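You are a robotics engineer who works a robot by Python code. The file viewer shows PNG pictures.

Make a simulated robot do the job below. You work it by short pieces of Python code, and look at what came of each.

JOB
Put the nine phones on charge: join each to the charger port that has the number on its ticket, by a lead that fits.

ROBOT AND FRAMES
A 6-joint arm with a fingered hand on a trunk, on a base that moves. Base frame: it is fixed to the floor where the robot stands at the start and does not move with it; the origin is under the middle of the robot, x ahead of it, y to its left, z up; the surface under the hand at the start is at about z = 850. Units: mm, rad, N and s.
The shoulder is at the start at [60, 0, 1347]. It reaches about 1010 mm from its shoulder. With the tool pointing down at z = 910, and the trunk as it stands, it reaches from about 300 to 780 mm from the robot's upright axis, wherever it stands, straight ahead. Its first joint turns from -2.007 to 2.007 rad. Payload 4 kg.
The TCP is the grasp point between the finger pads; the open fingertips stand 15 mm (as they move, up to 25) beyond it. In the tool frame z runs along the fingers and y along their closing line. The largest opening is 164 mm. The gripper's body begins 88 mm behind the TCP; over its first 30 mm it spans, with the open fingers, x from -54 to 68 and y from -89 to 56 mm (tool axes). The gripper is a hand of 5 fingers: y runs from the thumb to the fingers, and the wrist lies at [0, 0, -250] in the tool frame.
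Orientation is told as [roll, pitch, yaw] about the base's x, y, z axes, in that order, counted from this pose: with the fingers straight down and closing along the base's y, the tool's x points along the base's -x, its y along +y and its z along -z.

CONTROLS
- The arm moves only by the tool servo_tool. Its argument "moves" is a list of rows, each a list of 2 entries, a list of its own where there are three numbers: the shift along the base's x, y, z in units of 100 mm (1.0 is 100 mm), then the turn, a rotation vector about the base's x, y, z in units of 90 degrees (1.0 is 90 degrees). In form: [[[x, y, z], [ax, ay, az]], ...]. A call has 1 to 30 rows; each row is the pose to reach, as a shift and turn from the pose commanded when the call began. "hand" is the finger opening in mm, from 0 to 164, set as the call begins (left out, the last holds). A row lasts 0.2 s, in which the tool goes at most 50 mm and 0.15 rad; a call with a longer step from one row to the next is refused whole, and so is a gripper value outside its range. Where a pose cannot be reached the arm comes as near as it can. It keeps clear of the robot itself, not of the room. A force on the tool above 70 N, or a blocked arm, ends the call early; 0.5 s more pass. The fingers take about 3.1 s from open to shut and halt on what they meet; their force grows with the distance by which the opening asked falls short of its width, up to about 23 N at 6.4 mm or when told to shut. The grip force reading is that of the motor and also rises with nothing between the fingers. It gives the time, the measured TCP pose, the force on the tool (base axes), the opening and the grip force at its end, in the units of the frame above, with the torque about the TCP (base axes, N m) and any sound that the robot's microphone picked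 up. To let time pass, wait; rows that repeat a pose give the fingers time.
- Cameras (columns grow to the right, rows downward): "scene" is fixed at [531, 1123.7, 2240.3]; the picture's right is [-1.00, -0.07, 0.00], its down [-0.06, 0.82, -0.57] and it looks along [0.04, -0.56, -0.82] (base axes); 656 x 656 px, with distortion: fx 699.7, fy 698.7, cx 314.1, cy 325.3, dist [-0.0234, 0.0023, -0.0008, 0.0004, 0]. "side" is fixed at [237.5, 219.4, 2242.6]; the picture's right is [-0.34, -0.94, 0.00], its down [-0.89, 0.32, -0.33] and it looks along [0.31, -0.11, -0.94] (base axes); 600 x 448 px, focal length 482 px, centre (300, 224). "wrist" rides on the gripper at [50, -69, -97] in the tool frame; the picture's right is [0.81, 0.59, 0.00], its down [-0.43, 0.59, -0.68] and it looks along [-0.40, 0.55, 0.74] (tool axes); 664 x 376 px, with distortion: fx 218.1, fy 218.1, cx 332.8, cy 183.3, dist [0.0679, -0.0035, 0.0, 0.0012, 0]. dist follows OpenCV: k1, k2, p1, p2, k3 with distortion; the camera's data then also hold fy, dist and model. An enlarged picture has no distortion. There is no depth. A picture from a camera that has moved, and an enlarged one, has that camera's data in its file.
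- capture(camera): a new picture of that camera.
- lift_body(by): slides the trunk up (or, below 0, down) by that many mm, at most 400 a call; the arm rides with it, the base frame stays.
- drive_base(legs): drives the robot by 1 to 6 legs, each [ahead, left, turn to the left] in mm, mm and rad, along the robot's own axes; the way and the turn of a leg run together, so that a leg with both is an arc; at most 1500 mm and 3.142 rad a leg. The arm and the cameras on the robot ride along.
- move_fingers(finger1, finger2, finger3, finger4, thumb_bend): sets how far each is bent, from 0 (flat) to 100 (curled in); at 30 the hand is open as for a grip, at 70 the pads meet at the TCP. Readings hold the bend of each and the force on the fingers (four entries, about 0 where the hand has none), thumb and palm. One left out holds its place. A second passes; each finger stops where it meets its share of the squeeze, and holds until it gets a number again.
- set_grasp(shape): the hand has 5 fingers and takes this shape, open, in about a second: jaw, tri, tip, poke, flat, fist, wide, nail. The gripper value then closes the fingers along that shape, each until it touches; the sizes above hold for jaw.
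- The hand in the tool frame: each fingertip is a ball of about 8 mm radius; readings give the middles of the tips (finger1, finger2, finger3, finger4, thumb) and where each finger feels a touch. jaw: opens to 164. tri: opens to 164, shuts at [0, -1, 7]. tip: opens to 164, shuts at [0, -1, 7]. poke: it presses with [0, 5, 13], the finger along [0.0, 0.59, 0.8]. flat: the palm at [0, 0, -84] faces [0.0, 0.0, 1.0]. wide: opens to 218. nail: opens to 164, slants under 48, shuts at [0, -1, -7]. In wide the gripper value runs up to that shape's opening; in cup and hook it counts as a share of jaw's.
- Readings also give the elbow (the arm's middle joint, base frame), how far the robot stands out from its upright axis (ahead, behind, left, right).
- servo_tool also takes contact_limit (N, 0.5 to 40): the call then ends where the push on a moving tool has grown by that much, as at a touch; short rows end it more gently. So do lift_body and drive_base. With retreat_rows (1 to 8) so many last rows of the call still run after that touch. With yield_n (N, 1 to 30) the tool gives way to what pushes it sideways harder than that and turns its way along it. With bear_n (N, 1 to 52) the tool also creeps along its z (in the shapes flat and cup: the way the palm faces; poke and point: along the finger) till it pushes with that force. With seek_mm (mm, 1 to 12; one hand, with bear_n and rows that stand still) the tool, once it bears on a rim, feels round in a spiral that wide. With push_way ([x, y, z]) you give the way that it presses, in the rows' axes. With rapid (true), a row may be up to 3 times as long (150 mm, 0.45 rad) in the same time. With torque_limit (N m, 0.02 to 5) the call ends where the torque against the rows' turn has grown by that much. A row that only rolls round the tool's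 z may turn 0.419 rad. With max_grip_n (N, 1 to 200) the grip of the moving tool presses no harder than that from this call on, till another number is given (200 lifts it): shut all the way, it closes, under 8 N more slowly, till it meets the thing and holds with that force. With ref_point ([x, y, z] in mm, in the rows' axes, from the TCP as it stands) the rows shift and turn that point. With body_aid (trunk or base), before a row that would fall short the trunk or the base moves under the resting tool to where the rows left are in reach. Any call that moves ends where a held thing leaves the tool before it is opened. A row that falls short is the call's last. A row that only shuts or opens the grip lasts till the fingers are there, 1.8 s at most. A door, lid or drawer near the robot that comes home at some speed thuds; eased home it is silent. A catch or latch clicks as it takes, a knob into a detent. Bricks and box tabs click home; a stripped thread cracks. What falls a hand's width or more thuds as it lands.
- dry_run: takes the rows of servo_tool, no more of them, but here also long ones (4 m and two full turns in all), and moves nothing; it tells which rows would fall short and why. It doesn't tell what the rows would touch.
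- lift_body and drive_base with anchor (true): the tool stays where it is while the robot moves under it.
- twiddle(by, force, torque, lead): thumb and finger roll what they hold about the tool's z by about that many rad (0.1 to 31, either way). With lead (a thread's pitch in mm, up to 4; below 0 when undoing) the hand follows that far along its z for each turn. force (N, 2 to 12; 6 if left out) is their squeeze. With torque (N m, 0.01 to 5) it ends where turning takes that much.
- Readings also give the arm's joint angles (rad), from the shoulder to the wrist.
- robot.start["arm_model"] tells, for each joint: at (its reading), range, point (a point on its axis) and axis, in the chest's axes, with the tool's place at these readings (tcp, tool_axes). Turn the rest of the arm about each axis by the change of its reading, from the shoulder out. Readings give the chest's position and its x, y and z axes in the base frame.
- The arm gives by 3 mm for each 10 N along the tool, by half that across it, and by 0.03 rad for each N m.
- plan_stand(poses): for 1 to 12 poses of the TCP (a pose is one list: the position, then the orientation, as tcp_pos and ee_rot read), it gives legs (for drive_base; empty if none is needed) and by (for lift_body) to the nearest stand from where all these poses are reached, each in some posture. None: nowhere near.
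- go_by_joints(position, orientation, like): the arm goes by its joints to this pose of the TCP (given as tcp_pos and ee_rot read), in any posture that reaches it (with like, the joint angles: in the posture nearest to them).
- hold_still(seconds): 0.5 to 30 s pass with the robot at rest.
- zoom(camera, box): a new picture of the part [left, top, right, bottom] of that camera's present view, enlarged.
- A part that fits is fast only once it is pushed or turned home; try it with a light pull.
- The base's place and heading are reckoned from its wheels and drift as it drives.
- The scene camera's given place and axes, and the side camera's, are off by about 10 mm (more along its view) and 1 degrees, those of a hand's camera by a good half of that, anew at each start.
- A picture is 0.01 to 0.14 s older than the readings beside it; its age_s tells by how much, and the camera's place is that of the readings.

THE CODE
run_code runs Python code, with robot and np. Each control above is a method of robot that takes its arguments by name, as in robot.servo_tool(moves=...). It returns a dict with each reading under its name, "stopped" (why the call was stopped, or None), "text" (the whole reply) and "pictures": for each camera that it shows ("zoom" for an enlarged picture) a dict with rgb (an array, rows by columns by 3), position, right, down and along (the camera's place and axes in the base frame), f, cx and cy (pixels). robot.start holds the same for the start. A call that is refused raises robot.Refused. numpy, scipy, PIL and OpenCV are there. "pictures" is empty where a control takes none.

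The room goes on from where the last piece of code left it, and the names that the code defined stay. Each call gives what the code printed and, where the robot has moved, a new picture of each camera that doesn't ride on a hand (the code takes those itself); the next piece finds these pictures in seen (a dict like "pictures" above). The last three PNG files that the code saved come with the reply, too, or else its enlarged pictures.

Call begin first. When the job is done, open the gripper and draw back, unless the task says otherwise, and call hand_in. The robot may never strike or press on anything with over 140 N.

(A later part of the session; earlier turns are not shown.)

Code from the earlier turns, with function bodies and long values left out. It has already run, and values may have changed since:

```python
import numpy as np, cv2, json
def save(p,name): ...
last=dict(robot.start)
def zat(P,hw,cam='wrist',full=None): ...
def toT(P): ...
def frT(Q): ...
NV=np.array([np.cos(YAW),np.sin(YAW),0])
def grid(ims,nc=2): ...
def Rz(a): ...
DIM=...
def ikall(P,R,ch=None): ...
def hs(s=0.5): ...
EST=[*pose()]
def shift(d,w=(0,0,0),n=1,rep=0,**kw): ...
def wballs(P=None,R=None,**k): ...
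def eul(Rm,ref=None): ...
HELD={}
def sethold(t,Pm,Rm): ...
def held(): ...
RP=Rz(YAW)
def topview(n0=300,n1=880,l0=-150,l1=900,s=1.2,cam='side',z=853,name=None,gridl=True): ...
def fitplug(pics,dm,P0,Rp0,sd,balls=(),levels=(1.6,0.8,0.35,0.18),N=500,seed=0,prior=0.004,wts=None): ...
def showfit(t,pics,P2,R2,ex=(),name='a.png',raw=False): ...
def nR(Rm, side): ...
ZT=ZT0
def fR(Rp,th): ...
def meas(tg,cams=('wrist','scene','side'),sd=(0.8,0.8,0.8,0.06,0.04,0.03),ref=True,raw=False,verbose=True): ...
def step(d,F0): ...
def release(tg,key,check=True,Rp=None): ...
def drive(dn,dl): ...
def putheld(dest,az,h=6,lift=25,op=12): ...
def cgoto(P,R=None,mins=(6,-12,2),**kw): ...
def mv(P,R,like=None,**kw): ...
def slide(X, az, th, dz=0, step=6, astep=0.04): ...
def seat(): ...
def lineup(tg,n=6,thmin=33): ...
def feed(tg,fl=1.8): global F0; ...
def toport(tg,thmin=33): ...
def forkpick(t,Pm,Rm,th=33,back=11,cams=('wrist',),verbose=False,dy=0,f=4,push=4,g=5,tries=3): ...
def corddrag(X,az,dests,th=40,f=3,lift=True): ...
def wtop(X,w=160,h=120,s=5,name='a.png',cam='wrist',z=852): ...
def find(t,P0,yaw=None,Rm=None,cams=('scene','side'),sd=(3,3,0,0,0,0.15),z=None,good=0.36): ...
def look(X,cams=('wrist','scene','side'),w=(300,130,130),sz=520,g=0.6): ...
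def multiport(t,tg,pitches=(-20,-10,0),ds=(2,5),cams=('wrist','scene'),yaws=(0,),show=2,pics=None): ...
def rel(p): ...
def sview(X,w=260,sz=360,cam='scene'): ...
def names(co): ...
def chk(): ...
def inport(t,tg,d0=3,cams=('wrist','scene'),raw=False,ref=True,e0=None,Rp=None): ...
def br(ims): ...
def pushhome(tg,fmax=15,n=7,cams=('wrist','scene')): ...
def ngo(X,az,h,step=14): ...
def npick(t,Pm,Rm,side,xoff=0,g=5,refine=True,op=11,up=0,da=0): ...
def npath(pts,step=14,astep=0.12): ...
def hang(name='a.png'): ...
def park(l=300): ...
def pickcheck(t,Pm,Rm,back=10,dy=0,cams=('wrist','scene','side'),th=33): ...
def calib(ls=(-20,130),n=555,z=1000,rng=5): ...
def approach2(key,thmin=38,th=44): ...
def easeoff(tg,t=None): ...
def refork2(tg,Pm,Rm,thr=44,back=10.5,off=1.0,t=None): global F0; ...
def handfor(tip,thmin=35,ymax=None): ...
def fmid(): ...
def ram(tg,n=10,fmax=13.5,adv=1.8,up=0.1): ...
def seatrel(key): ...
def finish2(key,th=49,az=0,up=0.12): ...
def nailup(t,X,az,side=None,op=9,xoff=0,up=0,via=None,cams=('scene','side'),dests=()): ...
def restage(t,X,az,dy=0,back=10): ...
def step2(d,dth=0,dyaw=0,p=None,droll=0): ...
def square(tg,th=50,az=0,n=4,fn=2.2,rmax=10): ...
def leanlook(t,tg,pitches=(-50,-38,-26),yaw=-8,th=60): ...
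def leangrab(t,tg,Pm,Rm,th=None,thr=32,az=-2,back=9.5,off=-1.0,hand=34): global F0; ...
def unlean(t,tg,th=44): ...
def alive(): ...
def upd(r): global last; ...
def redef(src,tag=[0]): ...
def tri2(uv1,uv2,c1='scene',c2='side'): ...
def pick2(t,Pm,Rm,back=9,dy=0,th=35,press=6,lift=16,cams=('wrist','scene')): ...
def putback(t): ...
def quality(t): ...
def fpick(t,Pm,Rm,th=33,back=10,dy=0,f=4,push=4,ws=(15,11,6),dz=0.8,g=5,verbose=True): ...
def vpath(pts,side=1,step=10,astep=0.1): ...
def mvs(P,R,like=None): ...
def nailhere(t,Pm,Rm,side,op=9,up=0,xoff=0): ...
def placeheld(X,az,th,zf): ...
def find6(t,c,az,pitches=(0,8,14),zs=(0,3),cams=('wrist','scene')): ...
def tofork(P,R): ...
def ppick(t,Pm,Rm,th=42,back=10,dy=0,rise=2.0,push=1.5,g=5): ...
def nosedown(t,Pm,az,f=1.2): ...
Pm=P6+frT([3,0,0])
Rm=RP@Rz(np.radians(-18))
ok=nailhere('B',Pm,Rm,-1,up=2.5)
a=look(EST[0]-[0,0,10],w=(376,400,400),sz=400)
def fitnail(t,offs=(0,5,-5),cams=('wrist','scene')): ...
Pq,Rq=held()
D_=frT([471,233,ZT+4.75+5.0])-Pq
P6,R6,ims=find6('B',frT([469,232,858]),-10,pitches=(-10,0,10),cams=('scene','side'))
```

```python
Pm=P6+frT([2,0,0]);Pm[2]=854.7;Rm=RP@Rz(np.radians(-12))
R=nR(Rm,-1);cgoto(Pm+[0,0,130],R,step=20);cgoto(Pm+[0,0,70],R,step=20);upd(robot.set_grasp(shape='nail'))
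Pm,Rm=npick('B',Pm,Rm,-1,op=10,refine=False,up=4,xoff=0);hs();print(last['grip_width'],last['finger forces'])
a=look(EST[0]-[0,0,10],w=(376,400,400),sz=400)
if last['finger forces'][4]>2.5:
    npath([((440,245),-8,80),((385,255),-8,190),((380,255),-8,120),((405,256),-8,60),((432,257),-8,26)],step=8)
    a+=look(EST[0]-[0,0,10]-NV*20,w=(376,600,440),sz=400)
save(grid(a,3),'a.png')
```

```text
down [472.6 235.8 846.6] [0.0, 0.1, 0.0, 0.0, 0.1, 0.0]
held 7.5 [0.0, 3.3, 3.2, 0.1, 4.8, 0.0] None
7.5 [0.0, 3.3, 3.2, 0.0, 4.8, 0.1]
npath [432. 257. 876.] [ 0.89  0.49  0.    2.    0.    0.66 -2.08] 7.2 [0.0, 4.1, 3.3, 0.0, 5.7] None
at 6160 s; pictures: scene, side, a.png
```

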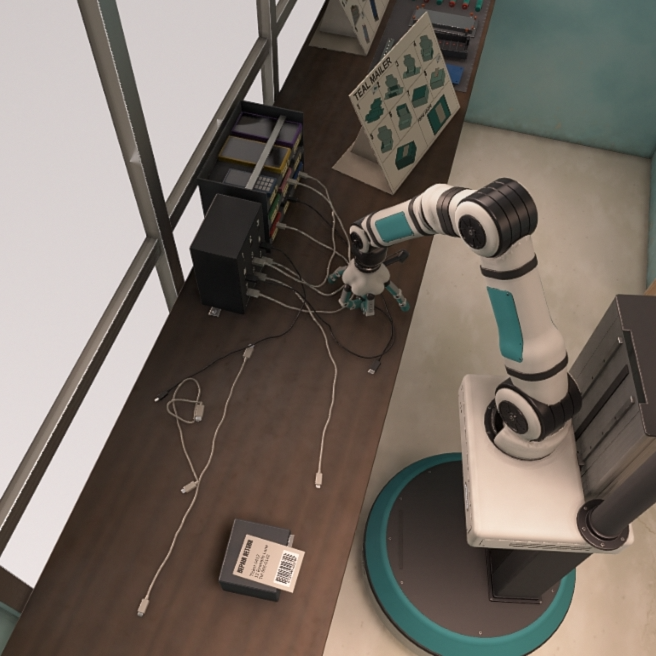

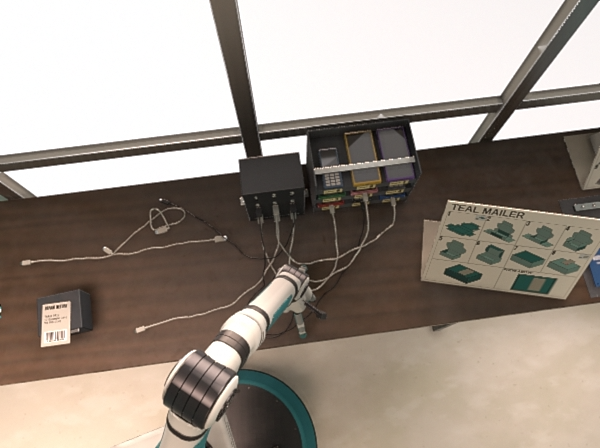

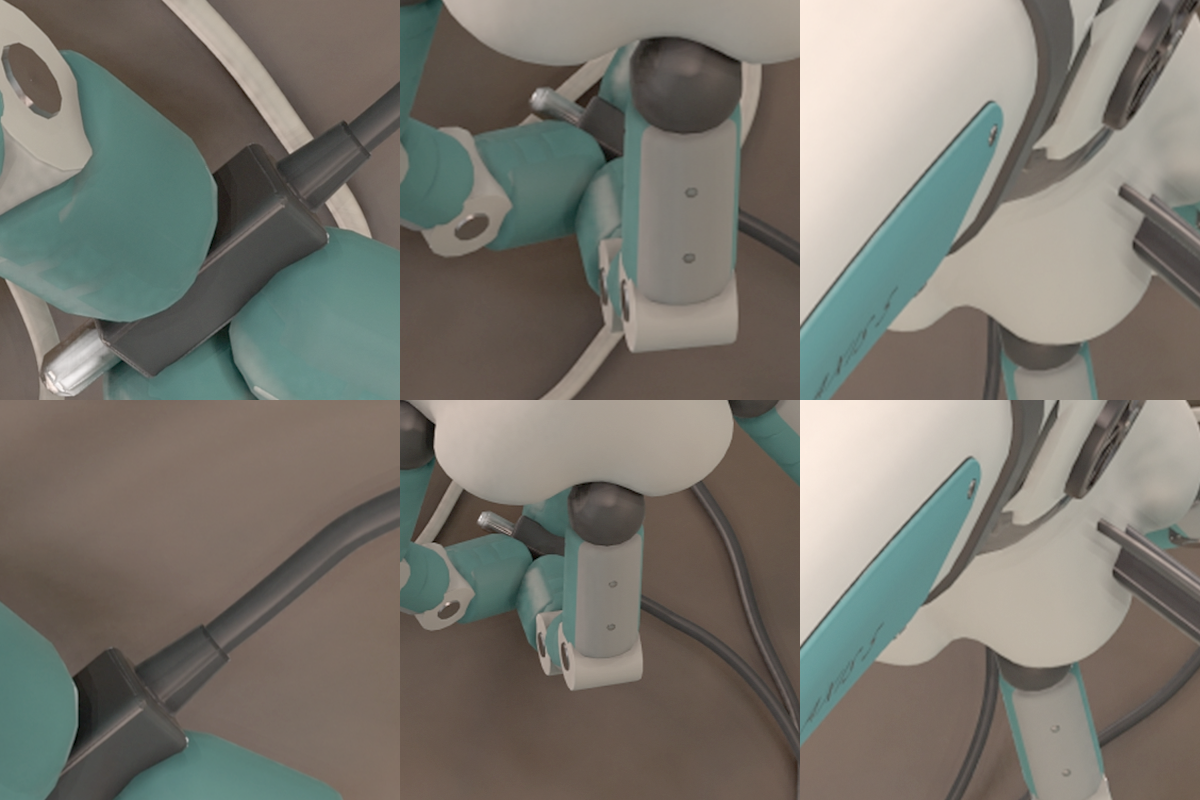

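```python
shift([0,0,-8],n=2,rep=1);shift([0,0,0],rep=2,hand=22);shift([0,0,60],n=4,rep=1);HELD.clear()
cgoto(frT([480,60,1020]),step=20);upd(robot.set_grasp(shape='tri'));shift([0,0,0],rep=0,hand=20,max_grip_n=5)
P6,R6,ims=find6('B',frT([432,256,856]),-10,pitches=(-10,0,10),cams=('scene','side'))
save(grid(br(ims),2),'a.png');topview(280,600,50,450,s=2,cam='side',name='b.png')
```

```text
find6 [430.6 253.6 859.5] [ 1.6 -9.9 -5.4] 0.09 [0.08, 0.08, 0.07, 0.07, 0.06, 0.06] neck end z 6.0
at 6171 s; pictures: scene, side, a.png, b.png
```

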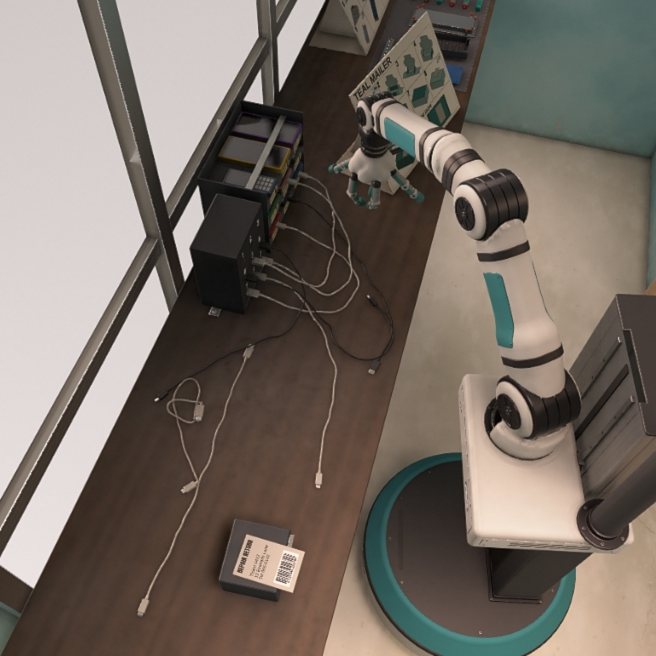

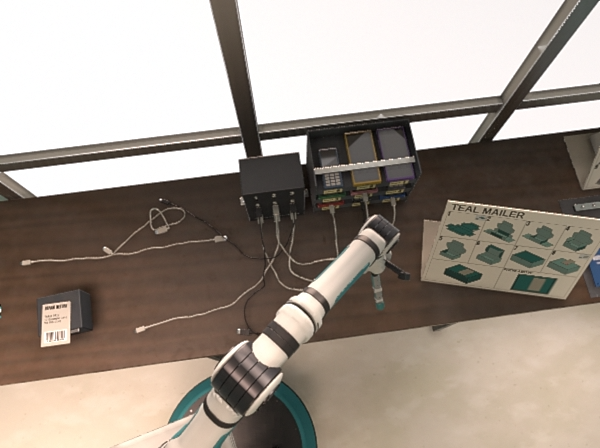

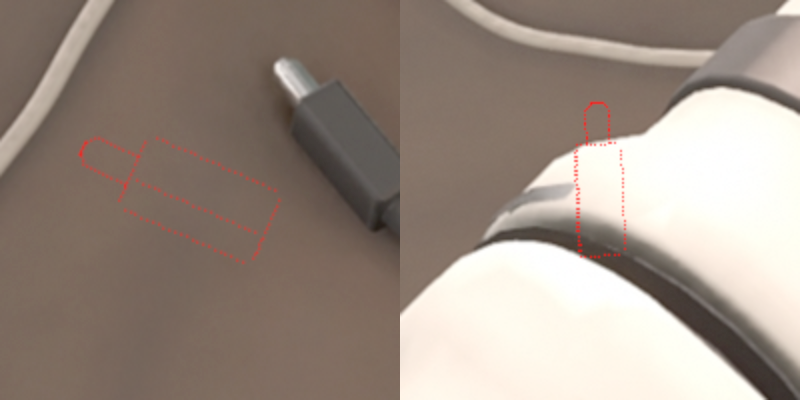

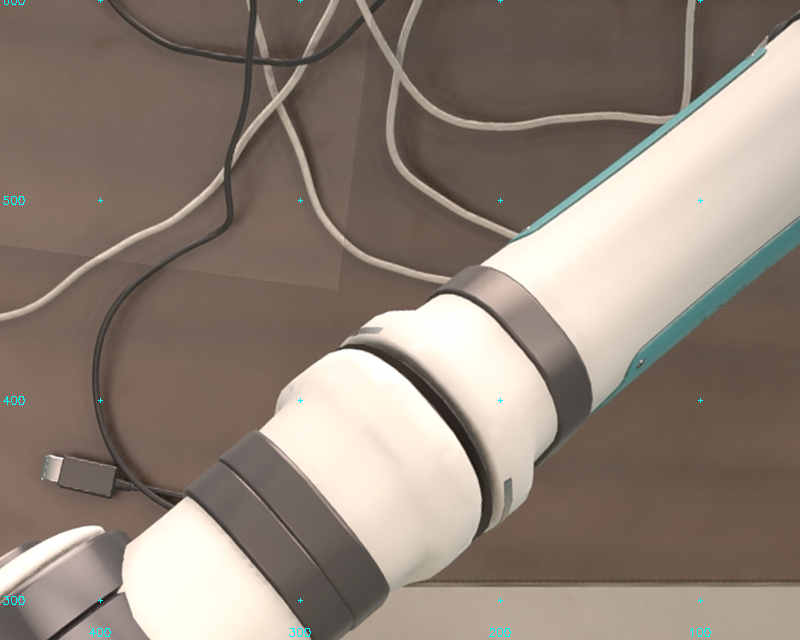

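```python
cgoto(frT([480,-20,1060]),step=20)
P6,R6,ims=find6('B',frT([409,236,855]),-40,pitches=(-10,0),zs=(0,),cams=('scene',))
Pm=P6+frT([2,0,0]);Pm[2]=854.7;Rm=RP@Rz(np.radians(eul(R6)[2]))
R=nR(Rm,-1);cgoto(Pm+[0,0,140],R,step=20);cgoto(Pm+[0,0,65],R,step=20);upd(robot.set_grasp(shape='nail'));shift([0,0,0],rep=1,hand=20);hs()
Pm,Rm,i2=find('B',Pm,Rm=Rm,cams=('wrist',),sd=(3,3,0,0,0,0.12),good=0.3);ims+=i2
save(grid(br(ims),2),'b.png')
Pm,Rm=npick('B',Pm,Rm,-1,op=9,refine=False);hs();print(last['grip_width'],last['finger forces'])
a=look(EST[0]-[0,0,10],w=(376,400,400),sz=400)
if last['finger forces'][4]>2.5:
    npath([((430,270),-5,30),((440,312),30,30)],step=8);hs(1.5)
    npath([((436,260),5,25),((433,224),-8,18)],step=8)
    a+=[cv2.resize(topview(300,550,150,400,s=1.6,cam='scene'),(400,400))]
save(grid(a,4),'a.png')
```

```text
goto err 11.3 0.002 time: 6172.6
tcp_pos: [466.3, -102.1, 1057.3]
ee_rot: [0.0, -0.003, -0.347]
wrist_force: [-0.2, 0.2, -0.1]
ft_torque: [0.0, -0.03, -0.02]
grip_width: 21.7
finger_force: 0.1
shape: tri
bend: [0.0, 65.0
find6 [409.  234.4 855.2] [ -6.3  -4.6 -39.7] 0.4 [0.39, 0.39] neck end z 3.6
find B [411.94 231.85 854.75] [  0.    0.  -37.4] 0.31 2
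down [412.1 233.4 846.4] [0.0, 0.8, 1.4, 0.0, 0.7, 0.1]
held 6.4 [0.0, 4.0, 3.7, 0.0, 5.8, 0.0] None
6.4 [0.0, 4.0, 3.7, 0.1, 5.8, 0.1]
npath [440. 312. 880.] [ 0.78  0.43  0.    2.08 -0.    0.63 -2.64] 6.3 [0.1, 4.1, 3.8, 0.0, 5.9] None
npath [433. 224. 868.] [ 0.94  0.55  0.    1.92 -0.    0.68 -2.14] 6.3 [0.0, 4.0, 3.8, 0.0, 5.8] None
at 6204 s; pictures: scene, side, b.png, a.png
```

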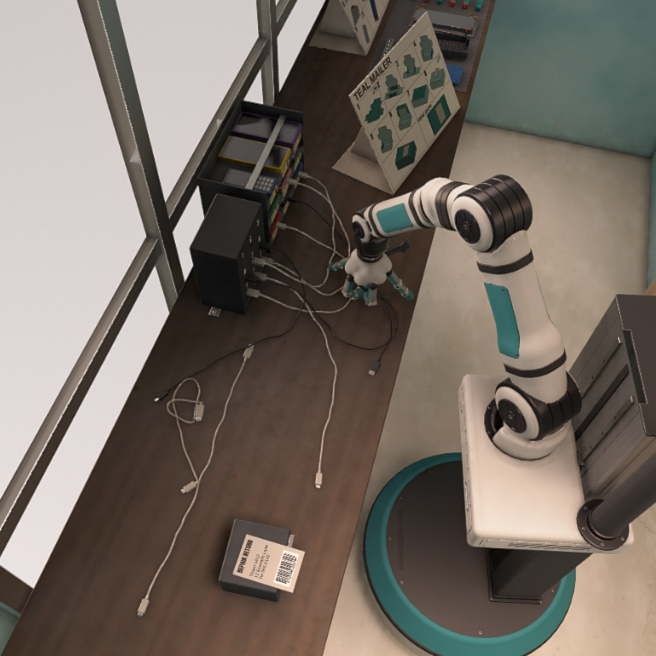

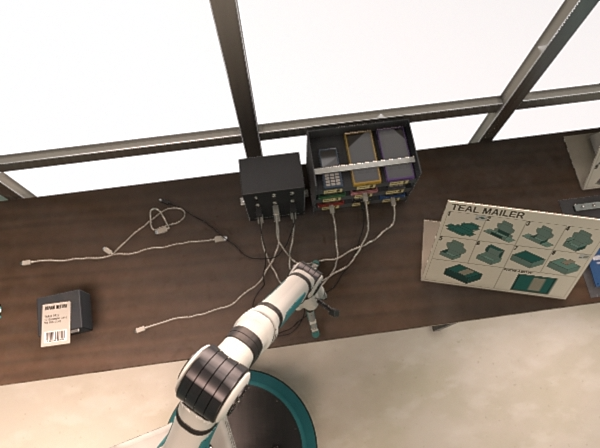

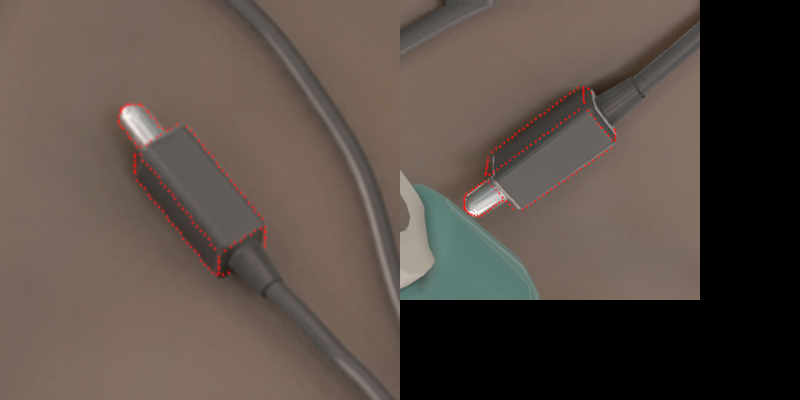

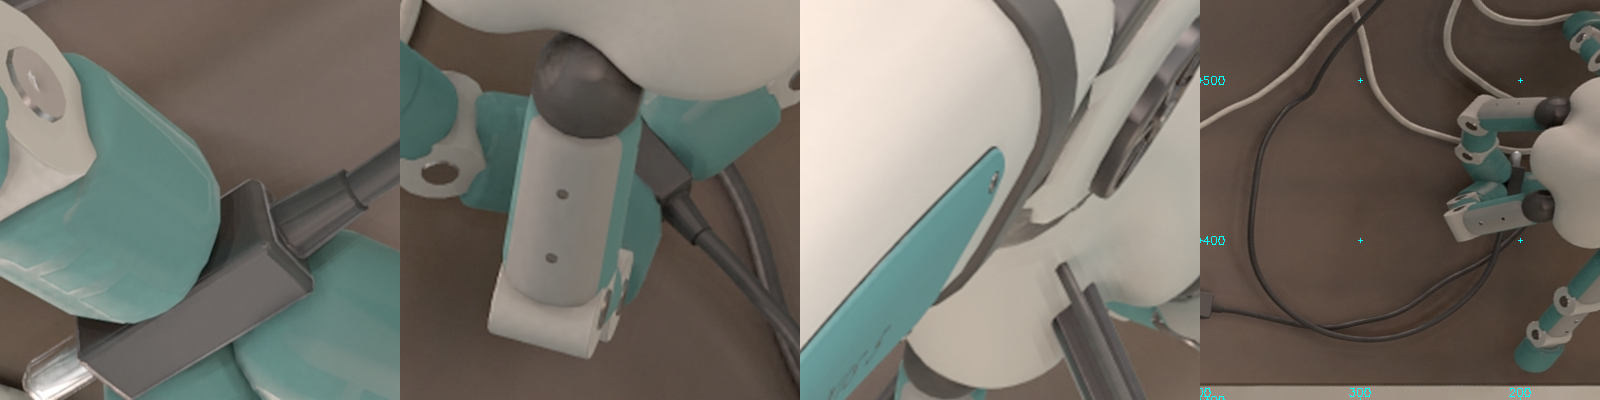

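```python
import inspect
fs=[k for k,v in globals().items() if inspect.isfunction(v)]
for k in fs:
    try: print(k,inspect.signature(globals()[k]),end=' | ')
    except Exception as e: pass
print()
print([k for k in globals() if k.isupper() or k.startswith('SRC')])
save(robot.capture(camera='scene')['pictures']['scene']['rgb'],'a.png')
```

```text
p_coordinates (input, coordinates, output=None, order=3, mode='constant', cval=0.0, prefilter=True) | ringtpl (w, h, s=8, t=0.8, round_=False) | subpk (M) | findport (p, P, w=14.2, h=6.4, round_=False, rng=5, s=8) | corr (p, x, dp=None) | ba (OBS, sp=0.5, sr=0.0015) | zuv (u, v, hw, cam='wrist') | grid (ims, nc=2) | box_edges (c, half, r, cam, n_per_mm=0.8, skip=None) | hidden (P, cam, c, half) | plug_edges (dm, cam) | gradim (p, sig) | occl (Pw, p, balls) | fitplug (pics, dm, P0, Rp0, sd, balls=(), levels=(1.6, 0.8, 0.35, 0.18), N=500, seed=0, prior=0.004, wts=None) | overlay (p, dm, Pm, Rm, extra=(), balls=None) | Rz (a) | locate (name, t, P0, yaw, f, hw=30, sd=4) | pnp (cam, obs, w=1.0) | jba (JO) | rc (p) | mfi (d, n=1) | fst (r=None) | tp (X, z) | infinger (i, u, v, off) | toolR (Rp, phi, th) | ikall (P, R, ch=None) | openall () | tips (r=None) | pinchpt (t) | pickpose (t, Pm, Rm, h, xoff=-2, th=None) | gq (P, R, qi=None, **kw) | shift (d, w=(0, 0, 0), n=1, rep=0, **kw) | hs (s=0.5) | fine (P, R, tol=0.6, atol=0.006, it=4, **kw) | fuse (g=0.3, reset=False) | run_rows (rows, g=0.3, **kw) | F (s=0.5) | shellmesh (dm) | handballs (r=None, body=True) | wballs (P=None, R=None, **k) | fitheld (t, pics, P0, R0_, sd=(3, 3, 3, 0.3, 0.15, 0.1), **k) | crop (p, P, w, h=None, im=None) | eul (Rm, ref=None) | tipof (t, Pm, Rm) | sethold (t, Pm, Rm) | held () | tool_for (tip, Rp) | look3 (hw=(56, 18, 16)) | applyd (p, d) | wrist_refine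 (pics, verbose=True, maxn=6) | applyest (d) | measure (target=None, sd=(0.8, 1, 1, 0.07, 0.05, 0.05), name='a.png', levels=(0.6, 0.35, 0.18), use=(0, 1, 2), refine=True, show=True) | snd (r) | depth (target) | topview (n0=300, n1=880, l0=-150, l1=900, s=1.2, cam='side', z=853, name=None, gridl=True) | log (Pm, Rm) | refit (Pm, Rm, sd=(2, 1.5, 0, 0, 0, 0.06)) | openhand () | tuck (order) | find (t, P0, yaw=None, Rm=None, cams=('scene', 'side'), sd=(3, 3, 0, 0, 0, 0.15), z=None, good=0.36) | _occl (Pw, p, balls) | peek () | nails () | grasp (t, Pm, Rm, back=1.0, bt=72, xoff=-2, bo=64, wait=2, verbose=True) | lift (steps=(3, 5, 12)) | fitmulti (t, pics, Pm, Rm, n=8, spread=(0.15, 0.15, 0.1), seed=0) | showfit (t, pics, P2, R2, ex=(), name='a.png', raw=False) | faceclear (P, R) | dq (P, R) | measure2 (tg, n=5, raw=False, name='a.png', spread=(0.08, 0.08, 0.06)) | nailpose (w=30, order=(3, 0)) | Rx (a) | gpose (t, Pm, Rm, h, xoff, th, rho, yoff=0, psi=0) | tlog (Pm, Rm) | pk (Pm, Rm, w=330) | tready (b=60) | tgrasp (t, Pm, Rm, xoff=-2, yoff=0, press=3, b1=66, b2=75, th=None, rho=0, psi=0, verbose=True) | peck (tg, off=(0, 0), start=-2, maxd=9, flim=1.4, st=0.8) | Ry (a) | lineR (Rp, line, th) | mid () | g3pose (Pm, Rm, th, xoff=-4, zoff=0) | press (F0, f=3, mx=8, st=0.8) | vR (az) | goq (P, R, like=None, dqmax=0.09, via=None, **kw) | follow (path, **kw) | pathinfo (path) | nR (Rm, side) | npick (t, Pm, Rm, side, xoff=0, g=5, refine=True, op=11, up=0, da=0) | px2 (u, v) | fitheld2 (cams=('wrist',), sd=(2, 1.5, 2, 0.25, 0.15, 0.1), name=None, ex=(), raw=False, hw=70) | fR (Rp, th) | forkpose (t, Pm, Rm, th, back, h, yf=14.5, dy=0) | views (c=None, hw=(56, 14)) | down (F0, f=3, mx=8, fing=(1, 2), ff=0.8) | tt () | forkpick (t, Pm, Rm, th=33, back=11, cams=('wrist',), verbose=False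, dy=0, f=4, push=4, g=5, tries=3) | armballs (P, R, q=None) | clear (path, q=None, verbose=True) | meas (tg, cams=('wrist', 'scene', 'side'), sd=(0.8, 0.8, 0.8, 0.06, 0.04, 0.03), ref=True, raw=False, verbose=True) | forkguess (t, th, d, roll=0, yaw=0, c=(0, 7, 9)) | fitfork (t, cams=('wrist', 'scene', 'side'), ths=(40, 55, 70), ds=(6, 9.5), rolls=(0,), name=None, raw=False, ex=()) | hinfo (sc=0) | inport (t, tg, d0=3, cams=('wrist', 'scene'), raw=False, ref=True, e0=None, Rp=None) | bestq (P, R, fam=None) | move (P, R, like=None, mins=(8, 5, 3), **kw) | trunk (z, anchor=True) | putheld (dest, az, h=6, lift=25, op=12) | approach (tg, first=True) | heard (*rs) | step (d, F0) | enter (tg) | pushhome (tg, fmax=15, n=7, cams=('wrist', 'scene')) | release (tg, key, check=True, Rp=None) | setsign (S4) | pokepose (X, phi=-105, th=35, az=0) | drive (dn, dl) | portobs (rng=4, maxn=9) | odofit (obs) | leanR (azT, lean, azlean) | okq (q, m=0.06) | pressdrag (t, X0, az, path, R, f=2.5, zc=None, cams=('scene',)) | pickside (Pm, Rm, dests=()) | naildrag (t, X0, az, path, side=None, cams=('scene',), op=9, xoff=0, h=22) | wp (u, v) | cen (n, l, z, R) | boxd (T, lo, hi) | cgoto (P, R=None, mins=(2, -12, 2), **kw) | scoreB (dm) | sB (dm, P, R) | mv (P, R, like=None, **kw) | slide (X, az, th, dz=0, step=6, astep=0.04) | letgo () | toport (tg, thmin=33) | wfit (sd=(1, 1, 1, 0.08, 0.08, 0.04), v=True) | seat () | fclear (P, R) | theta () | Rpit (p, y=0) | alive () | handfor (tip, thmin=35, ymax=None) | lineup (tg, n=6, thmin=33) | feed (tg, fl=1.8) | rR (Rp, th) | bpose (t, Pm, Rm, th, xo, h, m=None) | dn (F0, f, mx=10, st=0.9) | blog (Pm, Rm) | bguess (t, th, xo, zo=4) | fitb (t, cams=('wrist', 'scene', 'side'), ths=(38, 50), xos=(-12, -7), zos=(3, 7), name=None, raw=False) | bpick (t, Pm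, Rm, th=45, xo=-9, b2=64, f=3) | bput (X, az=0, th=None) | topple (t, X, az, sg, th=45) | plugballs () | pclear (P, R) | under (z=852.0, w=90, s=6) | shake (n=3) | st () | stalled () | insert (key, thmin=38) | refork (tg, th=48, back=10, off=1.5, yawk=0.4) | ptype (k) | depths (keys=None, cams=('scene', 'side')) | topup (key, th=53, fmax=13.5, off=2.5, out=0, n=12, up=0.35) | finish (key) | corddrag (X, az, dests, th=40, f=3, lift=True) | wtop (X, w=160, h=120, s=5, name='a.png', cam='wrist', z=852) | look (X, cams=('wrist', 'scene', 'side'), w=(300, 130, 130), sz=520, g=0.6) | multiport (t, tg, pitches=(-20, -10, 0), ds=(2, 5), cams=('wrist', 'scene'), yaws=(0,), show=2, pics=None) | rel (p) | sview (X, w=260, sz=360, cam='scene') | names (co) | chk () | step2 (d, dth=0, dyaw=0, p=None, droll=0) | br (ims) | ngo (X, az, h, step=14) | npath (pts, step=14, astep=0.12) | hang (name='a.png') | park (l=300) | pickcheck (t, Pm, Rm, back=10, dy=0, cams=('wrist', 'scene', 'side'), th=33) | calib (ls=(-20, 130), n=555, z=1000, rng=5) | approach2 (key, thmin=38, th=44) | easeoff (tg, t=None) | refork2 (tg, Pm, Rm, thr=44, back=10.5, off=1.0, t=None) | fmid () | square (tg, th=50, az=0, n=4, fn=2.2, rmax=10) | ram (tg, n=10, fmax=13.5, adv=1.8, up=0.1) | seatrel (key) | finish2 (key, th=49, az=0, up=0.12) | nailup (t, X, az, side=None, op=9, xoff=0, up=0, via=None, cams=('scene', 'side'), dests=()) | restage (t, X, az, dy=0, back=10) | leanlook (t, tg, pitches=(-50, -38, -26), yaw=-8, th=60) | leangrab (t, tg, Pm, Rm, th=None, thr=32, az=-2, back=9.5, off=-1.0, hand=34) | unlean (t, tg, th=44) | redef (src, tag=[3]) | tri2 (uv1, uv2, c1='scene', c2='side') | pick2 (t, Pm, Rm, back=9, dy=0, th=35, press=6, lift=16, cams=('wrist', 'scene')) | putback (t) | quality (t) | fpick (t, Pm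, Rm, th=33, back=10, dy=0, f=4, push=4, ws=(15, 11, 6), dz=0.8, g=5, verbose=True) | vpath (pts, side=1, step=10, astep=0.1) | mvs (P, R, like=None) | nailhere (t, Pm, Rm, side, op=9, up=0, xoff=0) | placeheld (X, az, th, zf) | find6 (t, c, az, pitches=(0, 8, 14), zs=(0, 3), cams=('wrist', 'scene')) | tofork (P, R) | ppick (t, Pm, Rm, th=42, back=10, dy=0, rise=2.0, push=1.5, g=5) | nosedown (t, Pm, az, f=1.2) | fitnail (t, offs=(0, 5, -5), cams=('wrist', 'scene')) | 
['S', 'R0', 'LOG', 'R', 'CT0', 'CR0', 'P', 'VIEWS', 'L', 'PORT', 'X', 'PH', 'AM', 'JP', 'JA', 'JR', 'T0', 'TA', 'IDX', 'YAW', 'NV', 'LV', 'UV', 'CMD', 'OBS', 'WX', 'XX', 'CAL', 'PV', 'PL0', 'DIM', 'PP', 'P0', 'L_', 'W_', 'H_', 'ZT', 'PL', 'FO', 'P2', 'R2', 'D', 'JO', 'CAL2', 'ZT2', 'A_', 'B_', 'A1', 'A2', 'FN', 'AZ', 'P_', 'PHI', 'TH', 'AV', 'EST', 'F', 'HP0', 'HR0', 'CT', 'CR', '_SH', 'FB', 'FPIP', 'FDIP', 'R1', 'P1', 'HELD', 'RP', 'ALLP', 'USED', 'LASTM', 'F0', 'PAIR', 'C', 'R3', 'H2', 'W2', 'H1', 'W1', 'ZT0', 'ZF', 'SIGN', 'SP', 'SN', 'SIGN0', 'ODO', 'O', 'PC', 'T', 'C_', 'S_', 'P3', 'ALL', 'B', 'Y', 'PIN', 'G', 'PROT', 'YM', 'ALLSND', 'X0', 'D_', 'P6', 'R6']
at 6204 s; pictures: a.png
```

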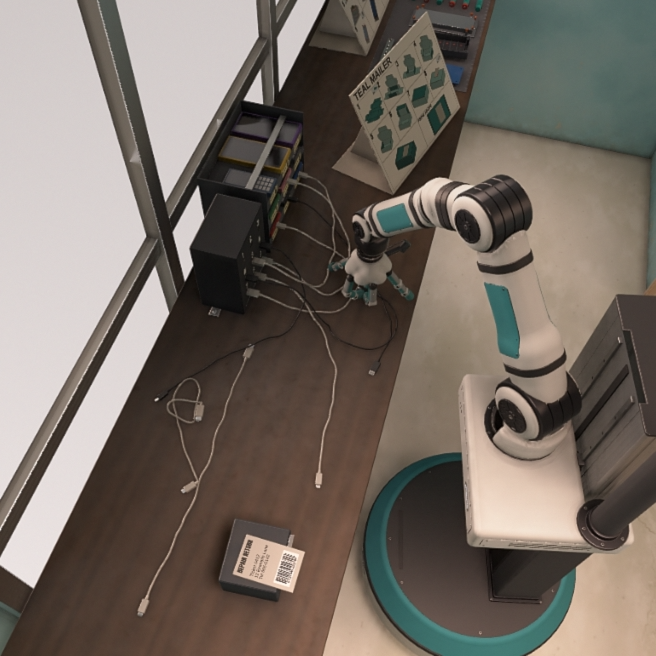

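```python
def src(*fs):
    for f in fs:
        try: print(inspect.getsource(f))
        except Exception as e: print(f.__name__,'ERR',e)
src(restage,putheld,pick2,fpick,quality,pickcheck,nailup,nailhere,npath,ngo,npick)
save(robot.capture(camera='wrist')['pictures']['wrist']['rgb'],'a.png')
```

```text
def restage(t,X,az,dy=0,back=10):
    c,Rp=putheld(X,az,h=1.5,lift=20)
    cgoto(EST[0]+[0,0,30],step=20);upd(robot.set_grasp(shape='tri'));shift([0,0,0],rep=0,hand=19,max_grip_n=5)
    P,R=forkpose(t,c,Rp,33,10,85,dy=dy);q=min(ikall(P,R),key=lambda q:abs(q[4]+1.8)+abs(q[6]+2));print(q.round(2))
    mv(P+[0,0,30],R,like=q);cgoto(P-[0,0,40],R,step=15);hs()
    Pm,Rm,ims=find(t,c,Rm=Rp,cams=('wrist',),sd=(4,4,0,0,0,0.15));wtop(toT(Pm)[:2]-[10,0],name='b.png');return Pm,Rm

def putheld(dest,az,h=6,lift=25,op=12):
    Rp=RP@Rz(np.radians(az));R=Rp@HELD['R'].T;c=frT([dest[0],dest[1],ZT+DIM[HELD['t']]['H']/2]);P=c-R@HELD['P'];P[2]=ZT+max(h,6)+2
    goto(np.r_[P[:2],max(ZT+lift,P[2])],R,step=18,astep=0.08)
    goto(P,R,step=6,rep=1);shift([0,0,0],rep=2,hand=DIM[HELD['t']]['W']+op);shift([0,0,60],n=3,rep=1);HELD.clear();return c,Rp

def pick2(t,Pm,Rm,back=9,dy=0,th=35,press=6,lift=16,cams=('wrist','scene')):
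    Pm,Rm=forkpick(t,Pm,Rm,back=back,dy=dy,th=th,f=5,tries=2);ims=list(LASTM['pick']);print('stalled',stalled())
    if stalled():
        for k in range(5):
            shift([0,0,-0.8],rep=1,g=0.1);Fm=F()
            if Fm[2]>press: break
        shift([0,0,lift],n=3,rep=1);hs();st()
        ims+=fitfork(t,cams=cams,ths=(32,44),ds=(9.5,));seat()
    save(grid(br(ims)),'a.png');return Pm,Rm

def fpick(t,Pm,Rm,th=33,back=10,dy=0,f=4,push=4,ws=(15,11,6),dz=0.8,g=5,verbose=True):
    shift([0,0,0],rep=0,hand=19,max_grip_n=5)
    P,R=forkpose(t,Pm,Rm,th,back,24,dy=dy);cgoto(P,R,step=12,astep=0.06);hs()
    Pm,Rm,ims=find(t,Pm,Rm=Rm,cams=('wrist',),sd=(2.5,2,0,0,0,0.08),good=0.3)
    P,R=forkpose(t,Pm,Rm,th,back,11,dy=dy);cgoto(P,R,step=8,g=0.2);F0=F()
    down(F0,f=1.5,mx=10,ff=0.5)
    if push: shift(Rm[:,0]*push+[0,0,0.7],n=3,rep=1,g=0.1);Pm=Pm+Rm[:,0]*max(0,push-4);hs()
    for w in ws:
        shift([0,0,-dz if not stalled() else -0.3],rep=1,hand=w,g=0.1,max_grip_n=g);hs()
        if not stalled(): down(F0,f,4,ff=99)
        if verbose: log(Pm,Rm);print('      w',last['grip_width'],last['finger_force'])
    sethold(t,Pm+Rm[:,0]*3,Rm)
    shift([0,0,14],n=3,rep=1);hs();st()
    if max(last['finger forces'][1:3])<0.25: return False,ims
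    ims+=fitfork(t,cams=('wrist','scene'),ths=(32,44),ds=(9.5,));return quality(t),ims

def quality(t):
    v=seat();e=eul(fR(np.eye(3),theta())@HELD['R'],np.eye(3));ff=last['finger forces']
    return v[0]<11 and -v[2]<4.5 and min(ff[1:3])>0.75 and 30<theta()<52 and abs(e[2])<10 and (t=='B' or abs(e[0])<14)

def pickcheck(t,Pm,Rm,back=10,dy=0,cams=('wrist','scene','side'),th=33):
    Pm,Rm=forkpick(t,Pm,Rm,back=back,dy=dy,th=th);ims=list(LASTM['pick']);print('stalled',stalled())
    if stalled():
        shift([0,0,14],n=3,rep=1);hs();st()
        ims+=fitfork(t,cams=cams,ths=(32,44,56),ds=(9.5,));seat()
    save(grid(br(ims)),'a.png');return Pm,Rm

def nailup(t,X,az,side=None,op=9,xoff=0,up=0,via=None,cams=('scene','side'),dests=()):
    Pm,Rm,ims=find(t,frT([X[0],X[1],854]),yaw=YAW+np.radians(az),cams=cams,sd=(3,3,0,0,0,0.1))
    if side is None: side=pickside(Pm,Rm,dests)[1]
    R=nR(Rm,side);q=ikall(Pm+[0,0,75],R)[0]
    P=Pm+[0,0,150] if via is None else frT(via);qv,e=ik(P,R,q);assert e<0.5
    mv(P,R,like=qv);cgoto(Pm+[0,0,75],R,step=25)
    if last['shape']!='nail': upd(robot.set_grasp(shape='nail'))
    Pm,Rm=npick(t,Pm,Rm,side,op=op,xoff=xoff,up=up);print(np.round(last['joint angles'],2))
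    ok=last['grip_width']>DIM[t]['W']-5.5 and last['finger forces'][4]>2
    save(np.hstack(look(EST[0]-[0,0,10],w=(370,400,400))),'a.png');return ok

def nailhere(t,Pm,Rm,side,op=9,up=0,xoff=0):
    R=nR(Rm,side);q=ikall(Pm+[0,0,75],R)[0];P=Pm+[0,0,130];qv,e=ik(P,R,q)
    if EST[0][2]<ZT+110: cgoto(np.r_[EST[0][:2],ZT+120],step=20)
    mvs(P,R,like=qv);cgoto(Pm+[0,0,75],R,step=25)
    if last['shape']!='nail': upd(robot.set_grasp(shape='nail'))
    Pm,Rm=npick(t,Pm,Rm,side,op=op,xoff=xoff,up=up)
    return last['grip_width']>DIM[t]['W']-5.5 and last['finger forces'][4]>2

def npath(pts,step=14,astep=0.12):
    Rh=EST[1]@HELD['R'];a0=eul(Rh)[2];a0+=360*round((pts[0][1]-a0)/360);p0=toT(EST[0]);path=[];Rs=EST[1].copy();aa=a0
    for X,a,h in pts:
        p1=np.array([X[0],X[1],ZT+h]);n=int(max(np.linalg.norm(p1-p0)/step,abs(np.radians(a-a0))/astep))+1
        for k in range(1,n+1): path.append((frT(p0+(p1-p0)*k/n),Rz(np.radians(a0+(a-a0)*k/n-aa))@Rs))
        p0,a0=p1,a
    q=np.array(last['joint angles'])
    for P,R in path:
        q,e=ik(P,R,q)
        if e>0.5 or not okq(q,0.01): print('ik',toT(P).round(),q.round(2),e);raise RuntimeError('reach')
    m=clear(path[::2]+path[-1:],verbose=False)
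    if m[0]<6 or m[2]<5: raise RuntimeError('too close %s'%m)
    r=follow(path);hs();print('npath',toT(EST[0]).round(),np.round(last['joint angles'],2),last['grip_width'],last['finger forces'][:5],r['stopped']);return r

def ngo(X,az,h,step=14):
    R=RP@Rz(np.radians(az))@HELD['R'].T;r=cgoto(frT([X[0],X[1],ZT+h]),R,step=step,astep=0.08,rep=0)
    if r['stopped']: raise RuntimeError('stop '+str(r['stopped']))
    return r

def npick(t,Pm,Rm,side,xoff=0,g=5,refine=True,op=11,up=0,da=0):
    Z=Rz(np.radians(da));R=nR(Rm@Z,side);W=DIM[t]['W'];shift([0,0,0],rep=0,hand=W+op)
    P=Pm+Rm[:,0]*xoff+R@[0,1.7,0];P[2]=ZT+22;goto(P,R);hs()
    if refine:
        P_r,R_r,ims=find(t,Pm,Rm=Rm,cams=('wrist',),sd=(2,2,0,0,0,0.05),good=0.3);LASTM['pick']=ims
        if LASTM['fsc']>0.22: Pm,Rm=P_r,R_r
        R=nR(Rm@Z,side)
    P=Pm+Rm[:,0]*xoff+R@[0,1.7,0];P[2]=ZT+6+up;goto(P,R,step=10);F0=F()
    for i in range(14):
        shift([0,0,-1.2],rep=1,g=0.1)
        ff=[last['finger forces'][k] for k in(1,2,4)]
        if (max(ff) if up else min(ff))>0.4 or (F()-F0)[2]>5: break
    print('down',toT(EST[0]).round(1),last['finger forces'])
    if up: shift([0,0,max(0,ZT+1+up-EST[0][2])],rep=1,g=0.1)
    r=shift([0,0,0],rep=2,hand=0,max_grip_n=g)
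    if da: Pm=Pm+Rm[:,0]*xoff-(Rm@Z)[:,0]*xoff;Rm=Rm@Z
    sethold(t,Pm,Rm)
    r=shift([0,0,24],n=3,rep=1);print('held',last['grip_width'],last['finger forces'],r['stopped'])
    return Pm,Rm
at 6204 s; pictures: a.png
```

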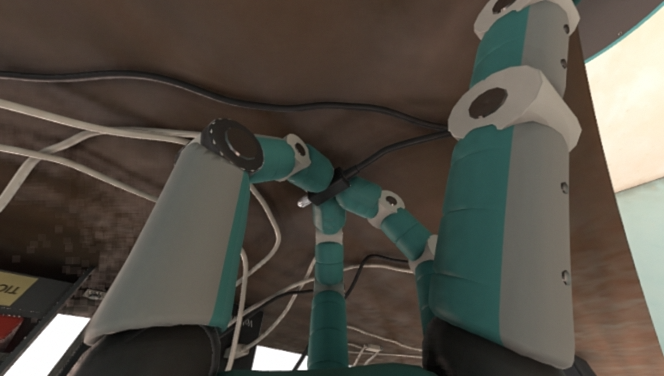

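```python
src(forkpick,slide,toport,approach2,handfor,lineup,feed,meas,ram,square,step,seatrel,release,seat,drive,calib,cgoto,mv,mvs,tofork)
Pm,Rm=restage('B',(433,224),-8)
print(toT(Pm),eul(Rm))
```

```text
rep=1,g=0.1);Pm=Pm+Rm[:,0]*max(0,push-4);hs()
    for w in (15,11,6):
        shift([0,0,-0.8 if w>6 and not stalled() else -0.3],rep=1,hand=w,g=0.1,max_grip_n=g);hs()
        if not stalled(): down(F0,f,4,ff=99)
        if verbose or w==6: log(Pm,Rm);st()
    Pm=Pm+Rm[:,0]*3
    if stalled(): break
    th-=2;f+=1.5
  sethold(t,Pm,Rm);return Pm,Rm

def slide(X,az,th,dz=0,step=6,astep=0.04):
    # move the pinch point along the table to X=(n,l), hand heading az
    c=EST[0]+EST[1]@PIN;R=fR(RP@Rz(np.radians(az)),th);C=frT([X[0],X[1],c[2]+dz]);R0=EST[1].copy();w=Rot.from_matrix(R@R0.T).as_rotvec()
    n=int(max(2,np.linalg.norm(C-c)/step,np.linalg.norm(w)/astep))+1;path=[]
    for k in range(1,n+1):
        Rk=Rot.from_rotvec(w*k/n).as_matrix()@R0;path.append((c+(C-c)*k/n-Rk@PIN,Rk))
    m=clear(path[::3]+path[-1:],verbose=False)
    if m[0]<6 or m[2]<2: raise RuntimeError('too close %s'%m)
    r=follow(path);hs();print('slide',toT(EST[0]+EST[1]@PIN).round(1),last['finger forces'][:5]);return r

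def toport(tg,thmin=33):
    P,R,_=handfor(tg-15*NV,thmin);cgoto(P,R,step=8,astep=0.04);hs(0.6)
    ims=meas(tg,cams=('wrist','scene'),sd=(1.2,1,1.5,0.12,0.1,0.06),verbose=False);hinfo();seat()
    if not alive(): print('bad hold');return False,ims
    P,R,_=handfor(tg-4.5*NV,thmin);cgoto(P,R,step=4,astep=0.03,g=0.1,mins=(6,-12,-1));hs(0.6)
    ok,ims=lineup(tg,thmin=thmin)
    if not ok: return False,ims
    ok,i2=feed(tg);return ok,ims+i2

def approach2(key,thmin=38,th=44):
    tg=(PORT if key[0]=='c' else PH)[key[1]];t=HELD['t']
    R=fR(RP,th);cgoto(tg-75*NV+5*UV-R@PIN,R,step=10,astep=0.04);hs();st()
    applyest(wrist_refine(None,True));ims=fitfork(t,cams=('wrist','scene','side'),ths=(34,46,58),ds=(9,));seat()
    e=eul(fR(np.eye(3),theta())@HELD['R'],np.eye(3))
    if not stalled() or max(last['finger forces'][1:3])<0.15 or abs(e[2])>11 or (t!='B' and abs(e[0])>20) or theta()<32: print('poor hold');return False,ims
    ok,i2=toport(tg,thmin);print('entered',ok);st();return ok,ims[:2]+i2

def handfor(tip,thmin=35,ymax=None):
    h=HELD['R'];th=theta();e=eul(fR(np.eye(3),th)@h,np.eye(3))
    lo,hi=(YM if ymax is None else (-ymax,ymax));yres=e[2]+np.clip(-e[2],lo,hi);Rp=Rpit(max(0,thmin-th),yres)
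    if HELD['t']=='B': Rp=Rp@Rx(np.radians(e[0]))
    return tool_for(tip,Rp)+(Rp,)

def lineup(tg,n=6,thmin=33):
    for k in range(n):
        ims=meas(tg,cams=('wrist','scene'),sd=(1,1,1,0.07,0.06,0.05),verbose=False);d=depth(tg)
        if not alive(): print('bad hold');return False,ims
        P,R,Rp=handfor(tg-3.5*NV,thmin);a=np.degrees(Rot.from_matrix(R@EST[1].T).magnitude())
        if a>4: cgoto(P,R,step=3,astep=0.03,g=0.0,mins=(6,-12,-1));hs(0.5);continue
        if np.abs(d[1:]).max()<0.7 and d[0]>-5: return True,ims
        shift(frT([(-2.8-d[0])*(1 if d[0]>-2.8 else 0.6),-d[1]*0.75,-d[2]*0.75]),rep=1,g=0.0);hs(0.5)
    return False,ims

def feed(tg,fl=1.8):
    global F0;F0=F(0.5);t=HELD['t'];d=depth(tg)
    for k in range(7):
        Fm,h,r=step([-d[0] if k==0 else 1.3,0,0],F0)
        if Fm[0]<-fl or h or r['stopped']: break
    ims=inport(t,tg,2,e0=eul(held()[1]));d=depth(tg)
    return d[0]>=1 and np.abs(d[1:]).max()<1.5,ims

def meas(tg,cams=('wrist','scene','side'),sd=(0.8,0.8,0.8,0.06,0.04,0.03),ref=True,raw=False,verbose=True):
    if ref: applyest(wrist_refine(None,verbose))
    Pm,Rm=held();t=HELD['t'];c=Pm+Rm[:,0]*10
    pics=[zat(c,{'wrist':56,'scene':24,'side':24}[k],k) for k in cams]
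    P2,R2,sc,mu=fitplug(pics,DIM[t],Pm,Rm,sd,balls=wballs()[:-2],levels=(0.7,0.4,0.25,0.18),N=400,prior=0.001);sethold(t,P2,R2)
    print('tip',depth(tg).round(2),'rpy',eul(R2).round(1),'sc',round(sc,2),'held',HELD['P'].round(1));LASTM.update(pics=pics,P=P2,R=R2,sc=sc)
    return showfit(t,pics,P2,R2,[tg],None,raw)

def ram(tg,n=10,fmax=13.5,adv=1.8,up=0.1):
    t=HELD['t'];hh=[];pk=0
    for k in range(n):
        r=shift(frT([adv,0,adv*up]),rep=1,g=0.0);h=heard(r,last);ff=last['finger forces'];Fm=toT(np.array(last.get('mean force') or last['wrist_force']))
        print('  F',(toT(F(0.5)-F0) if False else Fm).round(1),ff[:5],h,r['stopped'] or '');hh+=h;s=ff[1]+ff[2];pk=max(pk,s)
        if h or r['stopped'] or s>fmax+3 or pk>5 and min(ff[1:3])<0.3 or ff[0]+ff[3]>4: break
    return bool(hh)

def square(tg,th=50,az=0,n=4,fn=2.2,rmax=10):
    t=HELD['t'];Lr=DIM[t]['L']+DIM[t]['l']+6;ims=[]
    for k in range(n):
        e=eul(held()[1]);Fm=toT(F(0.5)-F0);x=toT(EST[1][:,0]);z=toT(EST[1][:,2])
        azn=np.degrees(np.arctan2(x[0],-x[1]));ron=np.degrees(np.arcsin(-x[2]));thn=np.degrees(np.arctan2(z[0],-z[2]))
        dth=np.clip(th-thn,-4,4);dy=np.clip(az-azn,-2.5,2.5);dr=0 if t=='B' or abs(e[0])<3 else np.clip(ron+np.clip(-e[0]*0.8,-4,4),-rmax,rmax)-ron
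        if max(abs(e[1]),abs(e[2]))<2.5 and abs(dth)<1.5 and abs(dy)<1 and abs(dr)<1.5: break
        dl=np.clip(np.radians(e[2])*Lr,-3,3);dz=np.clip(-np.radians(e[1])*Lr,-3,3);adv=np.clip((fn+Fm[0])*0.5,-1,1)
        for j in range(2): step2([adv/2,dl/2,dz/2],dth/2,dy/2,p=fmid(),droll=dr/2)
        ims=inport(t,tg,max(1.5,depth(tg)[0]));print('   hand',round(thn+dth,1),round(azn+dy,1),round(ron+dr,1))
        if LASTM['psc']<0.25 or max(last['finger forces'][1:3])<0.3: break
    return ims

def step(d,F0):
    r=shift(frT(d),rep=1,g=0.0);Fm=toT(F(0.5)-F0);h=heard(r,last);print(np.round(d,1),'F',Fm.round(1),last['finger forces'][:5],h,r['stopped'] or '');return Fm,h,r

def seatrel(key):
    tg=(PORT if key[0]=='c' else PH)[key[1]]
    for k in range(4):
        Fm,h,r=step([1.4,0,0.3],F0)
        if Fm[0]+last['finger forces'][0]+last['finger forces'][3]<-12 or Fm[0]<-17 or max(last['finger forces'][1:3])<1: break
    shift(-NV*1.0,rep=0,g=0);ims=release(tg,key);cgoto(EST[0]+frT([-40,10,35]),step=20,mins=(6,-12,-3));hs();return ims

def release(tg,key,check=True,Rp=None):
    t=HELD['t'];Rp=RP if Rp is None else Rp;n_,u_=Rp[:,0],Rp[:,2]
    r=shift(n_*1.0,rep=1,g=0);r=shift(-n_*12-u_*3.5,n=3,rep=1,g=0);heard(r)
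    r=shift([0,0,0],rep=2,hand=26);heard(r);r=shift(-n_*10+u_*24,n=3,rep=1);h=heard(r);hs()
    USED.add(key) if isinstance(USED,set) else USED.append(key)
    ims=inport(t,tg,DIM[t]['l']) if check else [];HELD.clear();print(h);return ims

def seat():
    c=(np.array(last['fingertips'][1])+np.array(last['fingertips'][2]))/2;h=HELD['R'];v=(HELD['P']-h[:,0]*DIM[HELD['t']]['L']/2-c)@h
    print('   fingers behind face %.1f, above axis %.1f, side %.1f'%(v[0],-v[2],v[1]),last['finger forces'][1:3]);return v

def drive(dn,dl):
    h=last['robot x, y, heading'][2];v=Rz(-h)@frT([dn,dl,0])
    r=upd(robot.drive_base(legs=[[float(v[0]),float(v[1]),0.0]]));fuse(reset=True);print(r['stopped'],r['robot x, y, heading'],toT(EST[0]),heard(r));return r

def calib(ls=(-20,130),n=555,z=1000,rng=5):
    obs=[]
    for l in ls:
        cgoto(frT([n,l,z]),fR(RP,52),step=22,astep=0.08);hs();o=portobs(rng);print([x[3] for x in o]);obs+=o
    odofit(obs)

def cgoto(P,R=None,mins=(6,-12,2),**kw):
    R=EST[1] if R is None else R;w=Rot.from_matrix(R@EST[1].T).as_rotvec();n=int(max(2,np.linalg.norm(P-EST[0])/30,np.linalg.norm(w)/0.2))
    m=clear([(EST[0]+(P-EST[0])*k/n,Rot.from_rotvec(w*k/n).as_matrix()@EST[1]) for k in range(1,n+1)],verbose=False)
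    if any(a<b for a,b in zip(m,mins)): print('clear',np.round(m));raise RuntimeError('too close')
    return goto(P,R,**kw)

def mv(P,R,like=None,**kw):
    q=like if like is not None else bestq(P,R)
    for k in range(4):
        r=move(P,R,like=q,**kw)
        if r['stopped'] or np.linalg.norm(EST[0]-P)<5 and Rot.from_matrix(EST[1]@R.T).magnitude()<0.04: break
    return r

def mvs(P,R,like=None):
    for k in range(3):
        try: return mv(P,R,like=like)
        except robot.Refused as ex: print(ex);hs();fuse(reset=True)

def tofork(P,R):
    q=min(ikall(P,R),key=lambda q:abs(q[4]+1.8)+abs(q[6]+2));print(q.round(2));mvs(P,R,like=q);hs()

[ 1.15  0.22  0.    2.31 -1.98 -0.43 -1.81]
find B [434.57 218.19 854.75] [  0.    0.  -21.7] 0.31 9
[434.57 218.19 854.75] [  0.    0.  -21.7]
at 6222 s; pictures: scene, side, b.png
```

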